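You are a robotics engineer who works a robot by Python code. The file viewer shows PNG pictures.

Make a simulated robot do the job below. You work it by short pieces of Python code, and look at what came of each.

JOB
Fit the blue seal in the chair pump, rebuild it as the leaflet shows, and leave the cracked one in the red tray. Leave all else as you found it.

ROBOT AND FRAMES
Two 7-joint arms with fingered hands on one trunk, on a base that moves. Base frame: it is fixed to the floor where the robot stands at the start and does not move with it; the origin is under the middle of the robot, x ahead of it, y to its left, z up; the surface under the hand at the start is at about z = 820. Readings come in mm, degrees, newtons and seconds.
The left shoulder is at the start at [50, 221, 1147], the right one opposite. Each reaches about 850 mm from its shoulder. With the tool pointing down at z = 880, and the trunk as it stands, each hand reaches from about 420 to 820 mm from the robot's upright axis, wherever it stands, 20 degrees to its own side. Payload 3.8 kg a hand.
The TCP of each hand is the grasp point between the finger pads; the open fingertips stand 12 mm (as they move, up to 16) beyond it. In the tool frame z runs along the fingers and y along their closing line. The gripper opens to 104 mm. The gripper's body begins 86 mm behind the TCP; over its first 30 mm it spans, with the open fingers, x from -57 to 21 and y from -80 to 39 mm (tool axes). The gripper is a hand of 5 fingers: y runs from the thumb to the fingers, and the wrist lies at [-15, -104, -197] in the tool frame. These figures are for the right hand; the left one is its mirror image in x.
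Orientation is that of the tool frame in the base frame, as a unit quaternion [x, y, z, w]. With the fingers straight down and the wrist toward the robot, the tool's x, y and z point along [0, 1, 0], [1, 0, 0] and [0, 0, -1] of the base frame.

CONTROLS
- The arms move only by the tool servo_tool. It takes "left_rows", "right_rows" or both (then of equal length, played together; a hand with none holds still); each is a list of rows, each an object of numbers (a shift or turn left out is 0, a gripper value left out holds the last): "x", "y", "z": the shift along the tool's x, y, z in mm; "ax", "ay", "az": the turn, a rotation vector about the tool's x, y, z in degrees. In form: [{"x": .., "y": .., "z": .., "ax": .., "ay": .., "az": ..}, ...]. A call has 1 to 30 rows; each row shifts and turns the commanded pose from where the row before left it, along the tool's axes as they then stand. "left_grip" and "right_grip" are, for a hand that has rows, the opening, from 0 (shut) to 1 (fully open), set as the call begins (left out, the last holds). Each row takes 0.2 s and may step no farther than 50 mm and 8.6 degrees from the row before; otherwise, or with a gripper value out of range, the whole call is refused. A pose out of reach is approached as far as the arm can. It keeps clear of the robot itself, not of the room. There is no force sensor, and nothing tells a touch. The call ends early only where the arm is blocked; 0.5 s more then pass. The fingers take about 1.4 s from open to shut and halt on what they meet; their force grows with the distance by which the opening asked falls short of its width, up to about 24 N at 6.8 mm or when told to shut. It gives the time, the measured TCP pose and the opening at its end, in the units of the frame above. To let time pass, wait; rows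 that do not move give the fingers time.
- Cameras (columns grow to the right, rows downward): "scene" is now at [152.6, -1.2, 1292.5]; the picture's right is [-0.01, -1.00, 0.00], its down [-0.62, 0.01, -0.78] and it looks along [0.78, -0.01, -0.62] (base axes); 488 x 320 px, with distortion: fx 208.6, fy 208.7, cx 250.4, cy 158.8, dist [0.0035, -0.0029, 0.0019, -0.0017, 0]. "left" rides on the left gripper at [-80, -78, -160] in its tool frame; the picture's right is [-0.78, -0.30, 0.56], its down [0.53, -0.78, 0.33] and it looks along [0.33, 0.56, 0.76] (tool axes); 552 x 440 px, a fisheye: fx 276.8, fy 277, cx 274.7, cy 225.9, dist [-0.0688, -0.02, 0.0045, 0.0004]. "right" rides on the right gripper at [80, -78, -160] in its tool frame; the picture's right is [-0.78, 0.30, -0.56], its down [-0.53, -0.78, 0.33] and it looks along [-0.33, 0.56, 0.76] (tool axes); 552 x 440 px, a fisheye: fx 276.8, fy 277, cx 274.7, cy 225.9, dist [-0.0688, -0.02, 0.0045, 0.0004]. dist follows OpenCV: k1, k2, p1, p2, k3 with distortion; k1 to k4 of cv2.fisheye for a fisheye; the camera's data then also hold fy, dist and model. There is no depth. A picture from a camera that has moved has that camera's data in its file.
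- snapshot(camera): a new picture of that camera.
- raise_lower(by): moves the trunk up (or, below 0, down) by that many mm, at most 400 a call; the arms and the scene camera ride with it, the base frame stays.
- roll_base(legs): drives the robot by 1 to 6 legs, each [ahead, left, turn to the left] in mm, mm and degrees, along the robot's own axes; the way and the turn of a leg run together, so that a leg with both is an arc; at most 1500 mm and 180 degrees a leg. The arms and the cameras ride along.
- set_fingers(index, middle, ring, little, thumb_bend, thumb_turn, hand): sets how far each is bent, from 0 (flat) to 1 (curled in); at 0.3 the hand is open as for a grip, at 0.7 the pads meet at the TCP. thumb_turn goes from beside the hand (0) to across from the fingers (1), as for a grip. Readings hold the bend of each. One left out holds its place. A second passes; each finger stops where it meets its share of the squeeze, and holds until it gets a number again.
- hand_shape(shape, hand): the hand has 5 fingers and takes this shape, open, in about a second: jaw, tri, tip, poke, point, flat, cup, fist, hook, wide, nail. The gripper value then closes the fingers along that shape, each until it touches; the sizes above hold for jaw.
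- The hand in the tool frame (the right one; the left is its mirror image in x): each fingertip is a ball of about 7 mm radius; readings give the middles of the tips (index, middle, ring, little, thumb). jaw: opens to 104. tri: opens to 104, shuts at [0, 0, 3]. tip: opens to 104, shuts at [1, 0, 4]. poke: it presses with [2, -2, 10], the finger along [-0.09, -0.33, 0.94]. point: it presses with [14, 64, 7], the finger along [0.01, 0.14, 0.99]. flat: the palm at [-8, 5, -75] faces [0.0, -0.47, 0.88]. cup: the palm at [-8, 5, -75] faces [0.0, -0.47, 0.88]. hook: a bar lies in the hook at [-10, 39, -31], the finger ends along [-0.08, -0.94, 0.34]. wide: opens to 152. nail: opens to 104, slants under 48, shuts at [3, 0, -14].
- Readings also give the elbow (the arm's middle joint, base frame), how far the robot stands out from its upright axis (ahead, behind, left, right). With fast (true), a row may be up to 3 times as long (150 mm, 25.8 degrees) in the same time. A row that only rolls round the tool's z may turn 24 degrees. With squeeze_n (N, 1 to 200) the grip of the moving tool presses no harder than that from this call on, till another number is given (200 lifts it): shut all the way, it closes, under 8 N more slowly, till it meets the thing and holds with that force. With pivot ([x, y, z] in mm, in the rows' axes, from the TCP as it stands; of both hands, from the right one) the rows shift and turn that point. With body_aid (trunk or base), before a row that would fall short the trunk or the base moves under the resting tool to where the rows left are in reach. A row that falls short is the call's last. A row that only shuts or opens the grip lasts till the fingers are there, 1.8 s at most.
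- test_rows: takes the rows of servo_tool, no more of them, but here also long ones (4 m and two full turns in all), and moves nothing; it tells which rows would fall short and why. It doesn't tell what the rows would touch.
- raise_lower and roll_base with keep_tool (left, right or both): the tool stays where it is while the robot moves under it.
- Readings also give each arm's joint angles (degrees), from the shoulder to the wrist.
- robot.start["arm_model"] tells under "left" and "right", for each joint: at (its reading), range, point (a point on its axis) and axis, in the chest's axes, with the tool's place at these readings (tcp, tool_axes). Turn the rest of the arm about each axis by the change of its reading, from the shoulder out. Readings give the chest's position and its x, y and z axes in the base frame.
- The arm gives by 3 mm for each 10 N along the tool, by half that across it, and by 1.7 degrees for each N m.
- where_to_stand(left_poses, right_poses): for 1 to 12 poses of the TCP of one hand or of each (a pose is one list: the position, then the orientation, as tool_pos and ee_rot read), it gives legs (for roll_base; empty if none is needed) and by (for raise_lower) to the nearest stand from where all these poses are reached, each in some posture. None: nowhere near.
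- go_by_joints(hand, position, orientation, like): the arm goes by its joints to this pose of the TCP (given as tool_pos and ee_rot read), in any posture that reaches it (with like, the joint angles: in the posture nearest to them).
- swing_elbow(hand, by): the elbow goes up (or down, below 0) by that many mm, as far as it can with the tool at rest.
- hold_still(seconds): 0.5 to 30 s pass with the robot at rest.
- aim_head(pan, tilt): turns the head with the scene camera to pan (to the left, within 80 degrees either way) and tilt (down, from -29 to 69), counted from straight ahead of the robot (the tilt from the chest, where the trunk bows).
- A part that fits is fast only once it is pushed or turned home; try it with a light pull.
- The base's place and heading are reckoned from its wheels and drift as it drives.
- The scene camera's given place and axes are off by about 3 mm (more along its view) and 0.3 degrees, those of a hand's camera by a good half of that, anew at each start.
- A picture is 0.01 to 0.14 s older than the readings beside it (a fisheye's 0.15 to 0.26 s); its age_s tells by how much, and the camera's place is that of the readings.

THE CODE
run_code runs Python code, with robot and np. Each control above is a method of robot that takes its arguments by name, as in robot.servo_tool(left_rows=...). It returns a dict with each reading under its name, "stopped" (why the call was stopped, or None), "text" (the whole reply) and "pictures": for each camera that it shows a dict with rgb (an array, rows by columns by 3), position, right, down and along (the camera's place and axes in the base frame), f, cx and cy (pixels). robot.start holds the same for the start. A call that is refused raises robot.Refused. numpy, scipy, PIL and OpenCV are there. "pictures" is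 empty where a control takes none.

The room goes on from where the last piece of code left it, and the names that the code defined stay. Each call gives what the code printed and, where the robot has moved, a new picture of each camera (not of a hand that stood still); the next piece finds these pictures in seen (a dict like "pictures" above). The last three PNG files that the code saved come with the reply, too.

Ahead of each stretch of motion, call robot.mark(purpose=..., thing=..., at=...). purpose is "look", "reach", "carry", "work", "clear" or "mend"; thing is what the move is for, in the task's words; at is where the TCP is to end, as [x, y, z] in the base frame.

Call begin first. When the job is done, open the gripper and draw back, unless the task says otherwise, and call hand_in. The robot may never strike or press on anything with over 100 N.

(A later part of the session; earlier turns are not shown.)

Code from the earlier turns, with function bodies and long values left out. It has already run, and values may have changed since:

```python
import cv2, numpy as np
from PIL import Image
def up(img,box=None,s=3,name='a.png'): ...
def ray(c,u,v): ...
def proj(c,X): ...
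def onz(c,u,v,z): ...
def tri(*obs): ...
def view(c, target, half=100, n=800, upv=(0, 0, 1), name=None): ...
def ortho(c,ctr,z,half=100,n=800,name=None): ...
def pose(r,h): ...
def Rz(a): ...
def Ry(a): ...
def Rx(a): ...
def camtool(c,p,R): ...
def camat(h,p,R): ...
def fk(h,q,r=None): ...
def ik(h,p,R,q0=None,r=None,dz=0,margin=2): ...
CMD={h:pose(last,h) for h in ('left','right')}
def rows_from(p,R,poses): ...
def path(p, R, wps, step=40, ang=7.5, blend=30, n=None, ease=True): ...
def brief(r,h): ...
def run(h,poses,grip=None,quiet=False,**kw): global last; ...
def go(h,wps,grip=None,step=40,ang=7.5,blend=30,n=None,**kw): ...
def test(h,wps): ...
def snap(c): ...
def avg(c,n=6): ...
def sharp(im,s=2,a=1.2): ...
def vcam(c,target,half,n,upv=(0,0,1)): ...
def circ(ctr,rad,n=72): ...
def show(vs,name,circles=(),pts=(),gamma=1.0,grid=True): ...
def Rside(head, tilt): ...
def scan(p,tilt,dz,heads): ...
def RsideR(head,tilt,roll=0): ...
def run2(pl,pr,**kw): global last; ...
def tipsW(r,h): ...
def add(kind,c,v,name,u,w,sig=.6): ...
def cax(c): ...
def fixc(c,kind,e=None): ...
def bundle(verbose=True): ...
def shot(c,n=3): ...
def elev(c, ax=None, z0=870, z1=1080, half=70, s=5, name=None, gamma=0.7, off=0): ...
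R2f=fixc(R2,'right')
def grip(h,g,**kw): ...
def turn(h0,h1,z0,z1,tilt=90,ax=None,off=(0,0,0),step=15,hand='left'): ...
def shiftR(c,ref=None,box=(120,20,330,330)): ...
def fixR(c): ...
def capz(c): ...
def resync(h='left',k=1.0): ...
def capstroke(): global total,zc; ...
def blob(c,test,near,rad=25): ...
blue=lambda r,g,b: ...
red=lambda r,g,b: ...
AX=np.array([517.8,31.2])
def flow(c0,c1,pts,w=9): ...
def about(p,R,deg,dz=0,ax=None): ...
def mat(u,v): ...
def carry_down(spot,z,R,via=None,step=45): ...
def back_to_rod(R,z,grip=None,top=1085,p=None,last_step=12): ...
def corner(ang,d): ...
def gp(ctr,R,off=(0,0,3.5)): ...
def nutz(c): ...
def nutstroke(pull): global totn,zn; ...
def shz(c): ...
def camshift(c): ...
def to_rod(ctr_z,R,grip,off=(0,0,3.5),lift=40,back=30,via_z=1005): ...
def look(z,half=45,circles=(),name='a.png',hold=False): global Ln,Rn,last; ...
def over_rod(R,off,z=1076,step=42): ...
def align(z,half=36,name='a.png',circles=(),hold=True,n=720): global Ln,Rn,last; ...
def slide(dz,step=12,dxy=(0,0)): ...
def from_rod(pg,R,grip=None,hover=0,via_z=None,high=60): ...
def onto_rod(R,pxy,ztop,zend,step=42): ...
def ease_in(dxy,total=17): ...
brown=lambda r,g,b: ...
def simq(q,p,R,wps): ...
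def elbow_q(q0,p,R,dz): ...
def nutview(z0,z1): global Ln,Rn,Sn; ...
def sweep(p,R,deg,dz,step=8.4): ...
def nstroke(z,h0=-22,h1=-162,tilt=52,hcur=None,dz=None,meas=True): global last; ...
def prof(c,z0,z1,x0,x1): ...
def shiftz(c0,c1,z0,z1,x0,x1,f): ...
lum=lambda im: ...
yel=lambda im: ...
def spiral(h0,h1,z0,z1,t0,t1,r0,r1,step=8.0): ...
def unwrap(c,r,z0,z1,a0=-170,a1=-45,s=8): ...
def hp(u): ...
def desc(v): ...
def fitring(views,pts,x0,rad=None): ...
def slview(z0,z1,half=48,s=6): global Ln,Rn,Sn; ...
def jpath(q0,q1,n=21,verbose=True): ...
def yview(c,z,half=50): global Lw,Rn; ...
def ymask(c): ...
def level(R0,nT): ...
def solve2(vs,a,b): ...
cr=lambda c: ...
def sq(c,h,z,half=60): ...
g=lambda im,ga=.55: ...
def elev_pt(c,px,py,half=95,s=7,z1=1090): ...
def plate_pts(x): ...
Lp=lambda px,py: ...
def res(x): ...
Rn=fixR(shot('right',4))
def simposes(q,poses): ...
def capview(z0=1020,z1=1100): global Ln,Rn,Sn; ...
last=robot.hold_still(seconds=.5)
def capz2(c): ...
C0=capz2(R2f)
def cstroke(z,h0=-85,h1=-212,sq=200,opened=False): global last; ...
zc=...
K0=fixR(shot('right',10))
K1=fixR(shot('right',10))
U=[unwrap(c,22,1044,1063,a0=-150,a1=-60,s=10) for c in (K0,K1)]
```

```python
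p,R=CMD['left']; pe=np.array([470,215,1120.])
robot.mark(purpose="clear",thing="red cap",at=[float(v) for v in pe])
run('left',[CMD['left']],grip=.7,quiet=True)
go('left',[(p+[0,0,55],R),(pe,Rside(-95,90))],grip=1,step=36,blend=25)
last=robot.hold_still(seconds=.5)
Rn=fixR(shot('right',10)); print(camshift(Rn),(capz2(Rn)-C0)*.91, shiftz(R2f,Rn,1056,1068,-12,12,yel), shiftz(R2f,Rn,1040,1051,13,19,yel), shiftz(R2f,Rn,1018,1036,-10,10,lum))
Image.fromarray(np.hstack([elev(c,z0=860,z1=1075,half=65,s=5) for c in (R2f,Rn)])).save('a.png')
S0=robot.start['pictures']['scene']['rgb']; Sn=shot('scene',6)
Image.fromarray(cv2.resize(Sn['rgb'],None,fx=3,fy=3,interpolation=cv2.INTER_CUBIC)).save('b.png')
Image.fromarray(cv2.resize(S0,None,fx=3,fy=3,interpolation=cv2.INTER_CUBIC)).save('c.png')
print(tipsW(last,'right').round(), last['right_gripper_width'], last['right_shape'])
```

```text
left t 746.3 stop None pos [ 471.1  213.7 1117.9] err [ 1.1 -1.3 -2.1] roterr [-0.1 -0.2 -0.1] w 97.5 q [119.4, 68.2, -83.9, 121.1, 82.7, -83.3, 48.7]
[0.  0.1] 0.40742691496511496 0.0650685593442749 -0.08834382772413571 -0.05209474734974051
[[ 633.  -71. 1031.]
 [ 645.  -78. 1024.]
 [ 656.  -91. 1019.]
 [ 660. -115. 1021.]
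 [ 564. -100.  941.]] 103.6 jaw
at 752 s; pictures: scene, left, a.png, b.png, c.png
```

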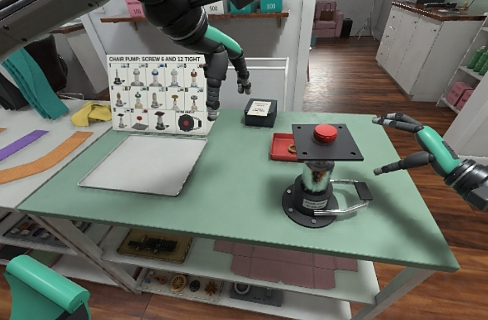

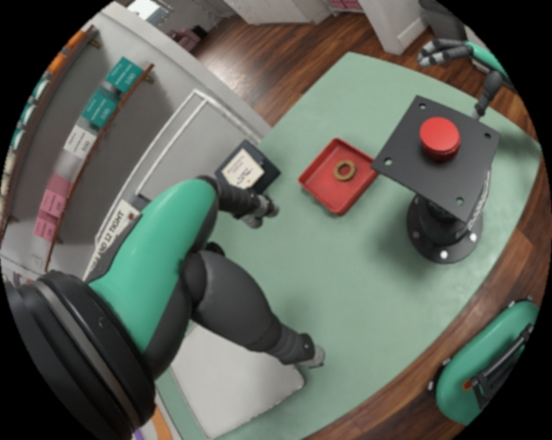

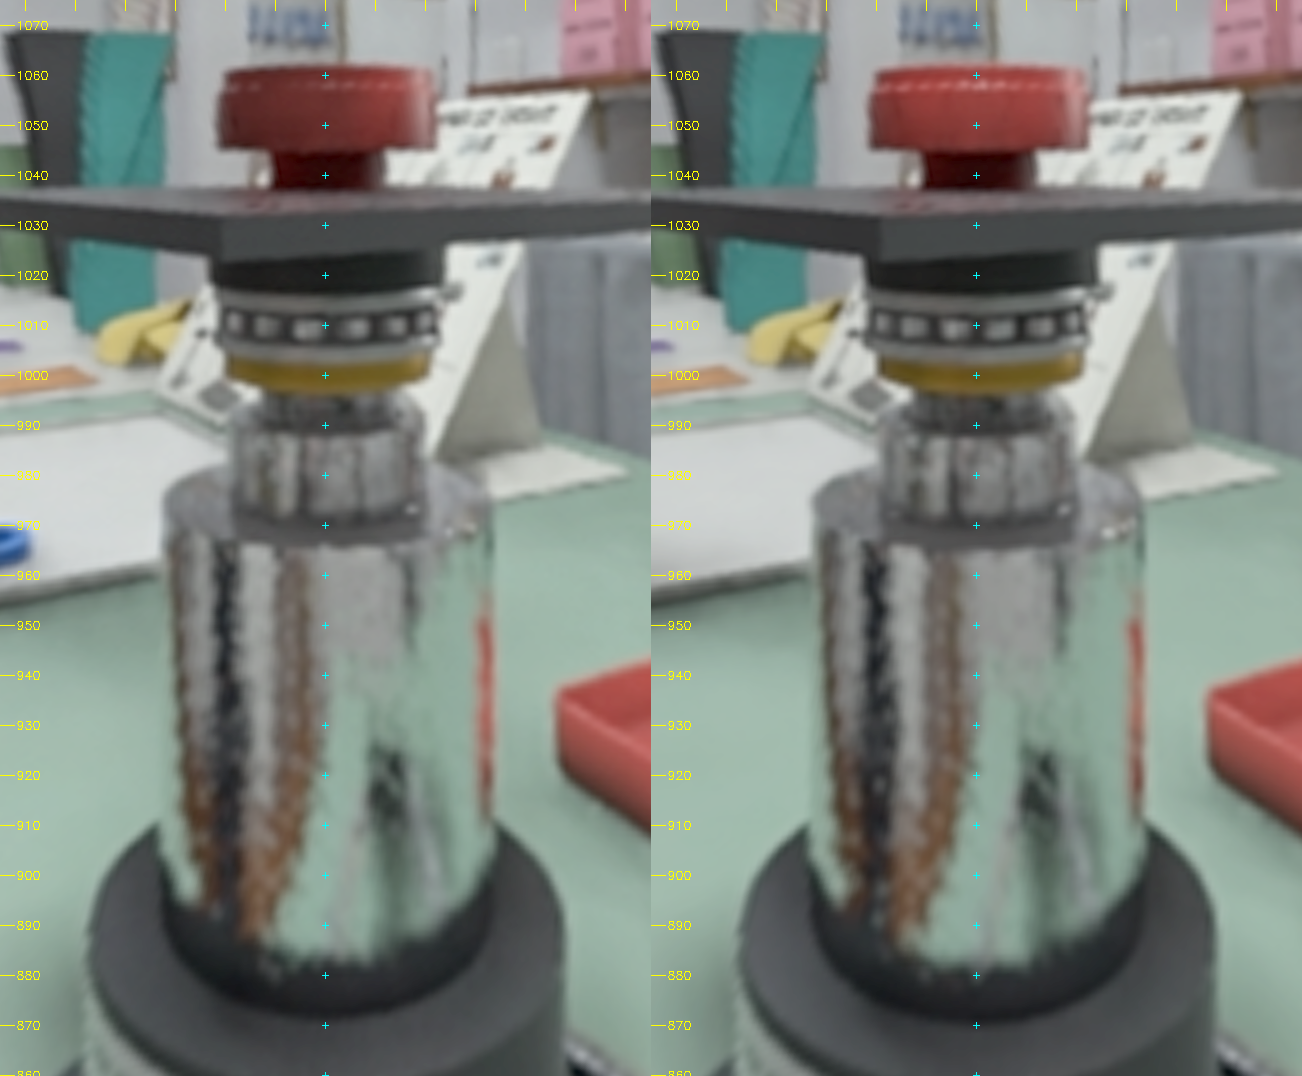

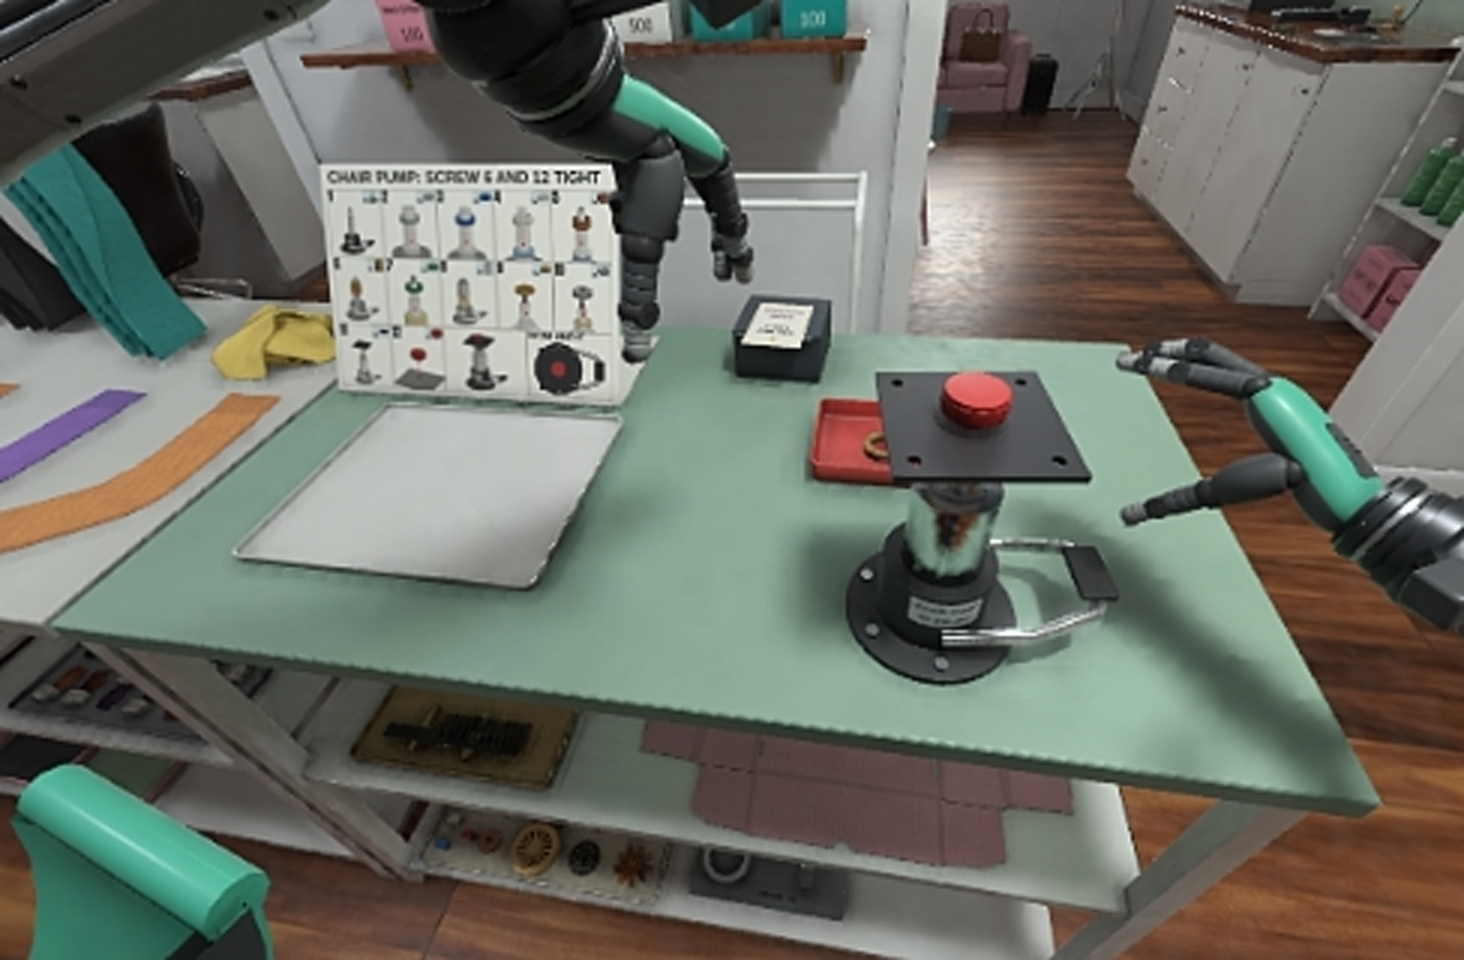

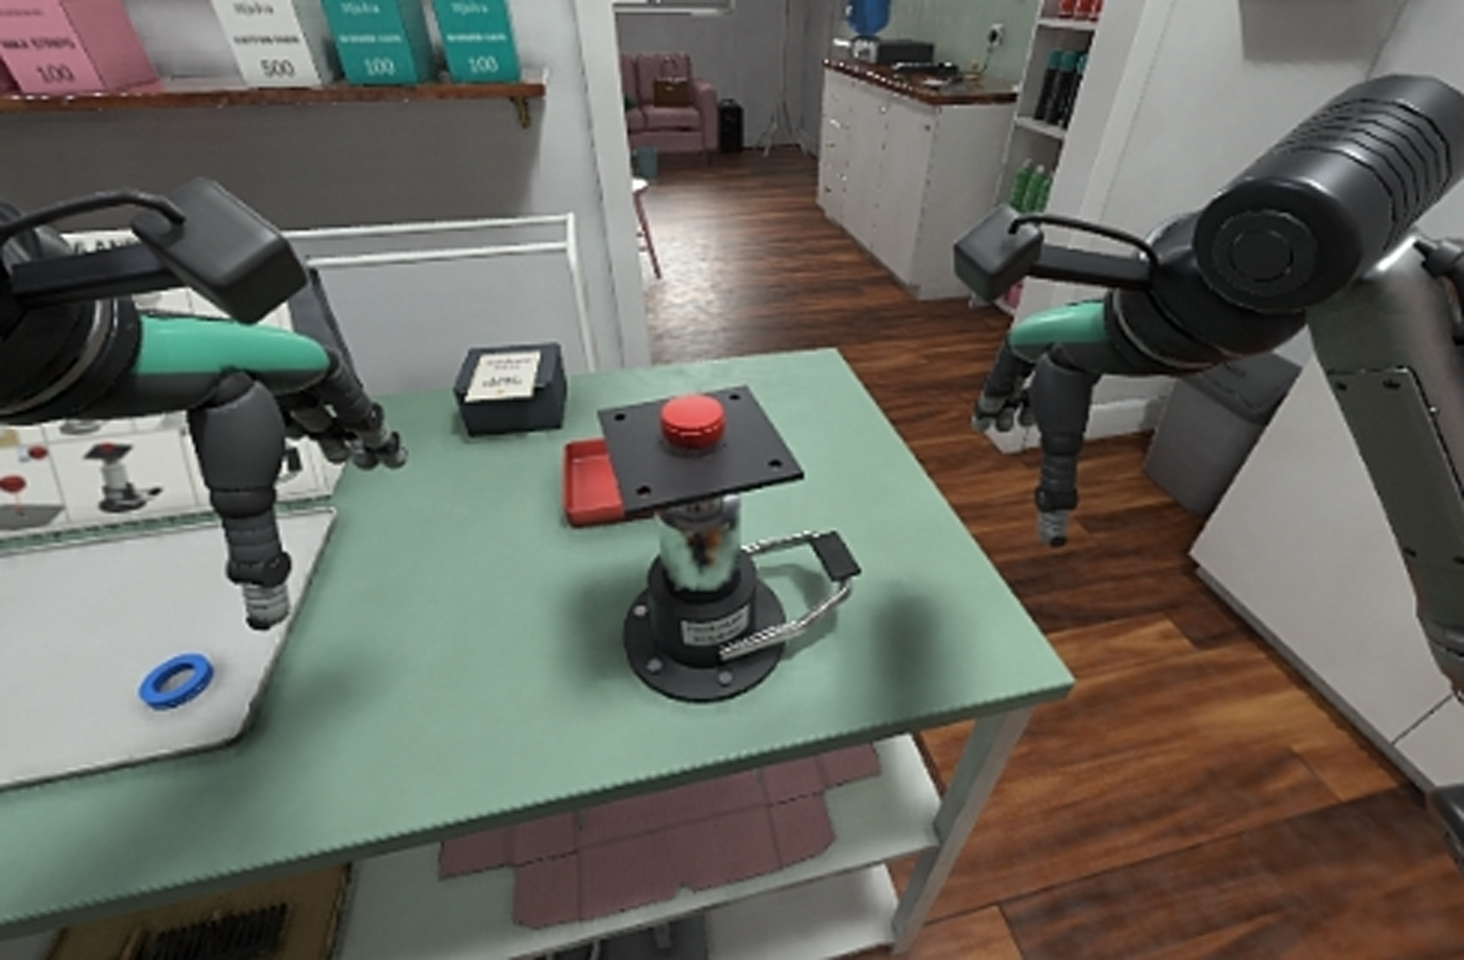

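```python
CMD.setdefault('right',pose(last,'right')); p,R=CMD['right']; print(p,R.apply([0,0,1.]).round(2))
pe=p+R.apply([0,0,-75])+[0,0,25]
ps=path(p,R,[(pe,R)],step=24)
r=robot.test_rows(right_rows=rows_from(p,R,ps)); print(r['text'][:120])
if 'every row is in reach' in r['text']:
    robot.mark(purpose="clear",thing="chair pump",at=[float(v) for v in pe])
    run('right',ps)
Ln=shot('left',6); show([vcam(Ln,[726,140,825],90,600),vcam(Ln,[*AX,960],170,600)],'a.png',gamma=.8)
```

```text
[601.4 -89.3 987.9] [ 0.3  0.8 -0.5]
every row is in reach
right fingertips at the last pose, as now bent (base frame): [[610.0, -131.0, 1095.0], [623.0, -13
right t 756.1 stop None pos [ 577.6 -147.1 1050.9] err [0.5 2.5 0.5] roterr [-0.1  0.2  0.1] w 103.6 q [27.6, 28.5, -0.5, 102.5, 96.2, -49.2, -25.5]
at 758 s; pictures: scene, right, a.png
```

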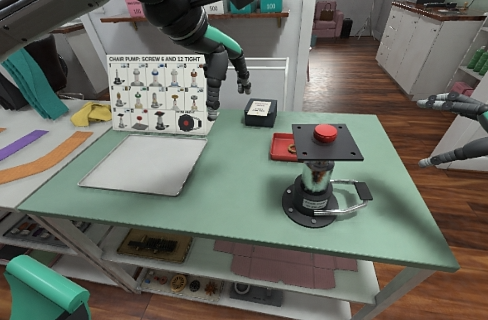

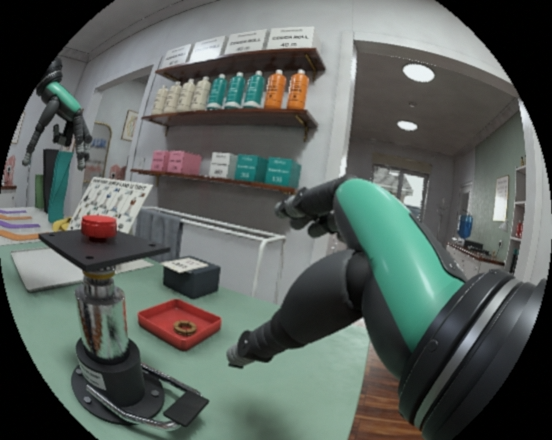

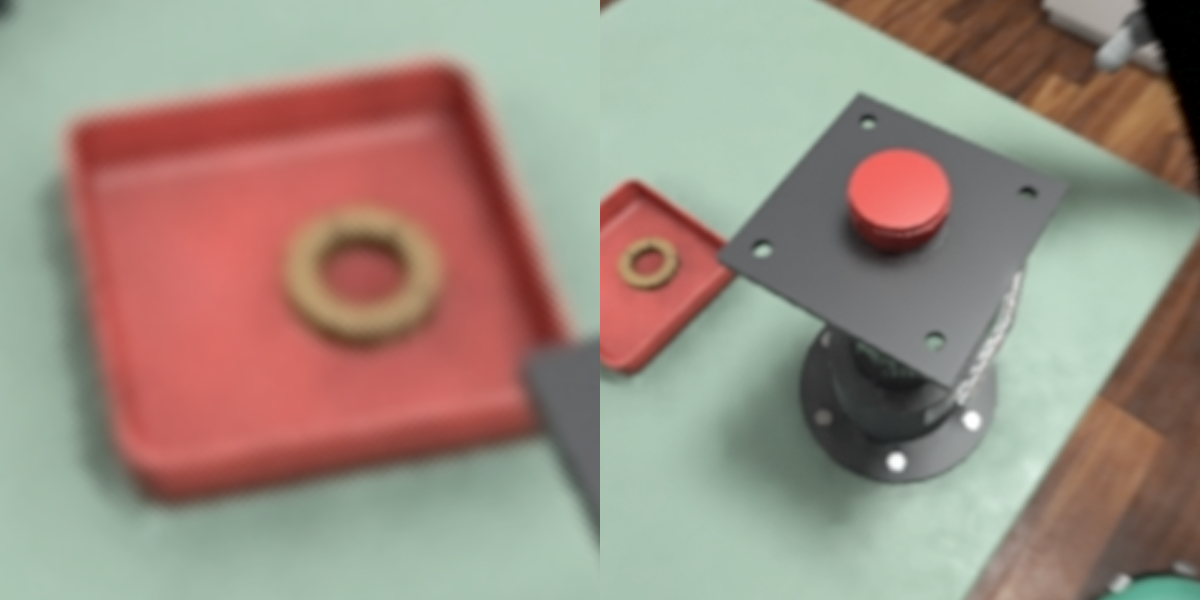

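Request:
hand_in()

```text
Handed in.
```

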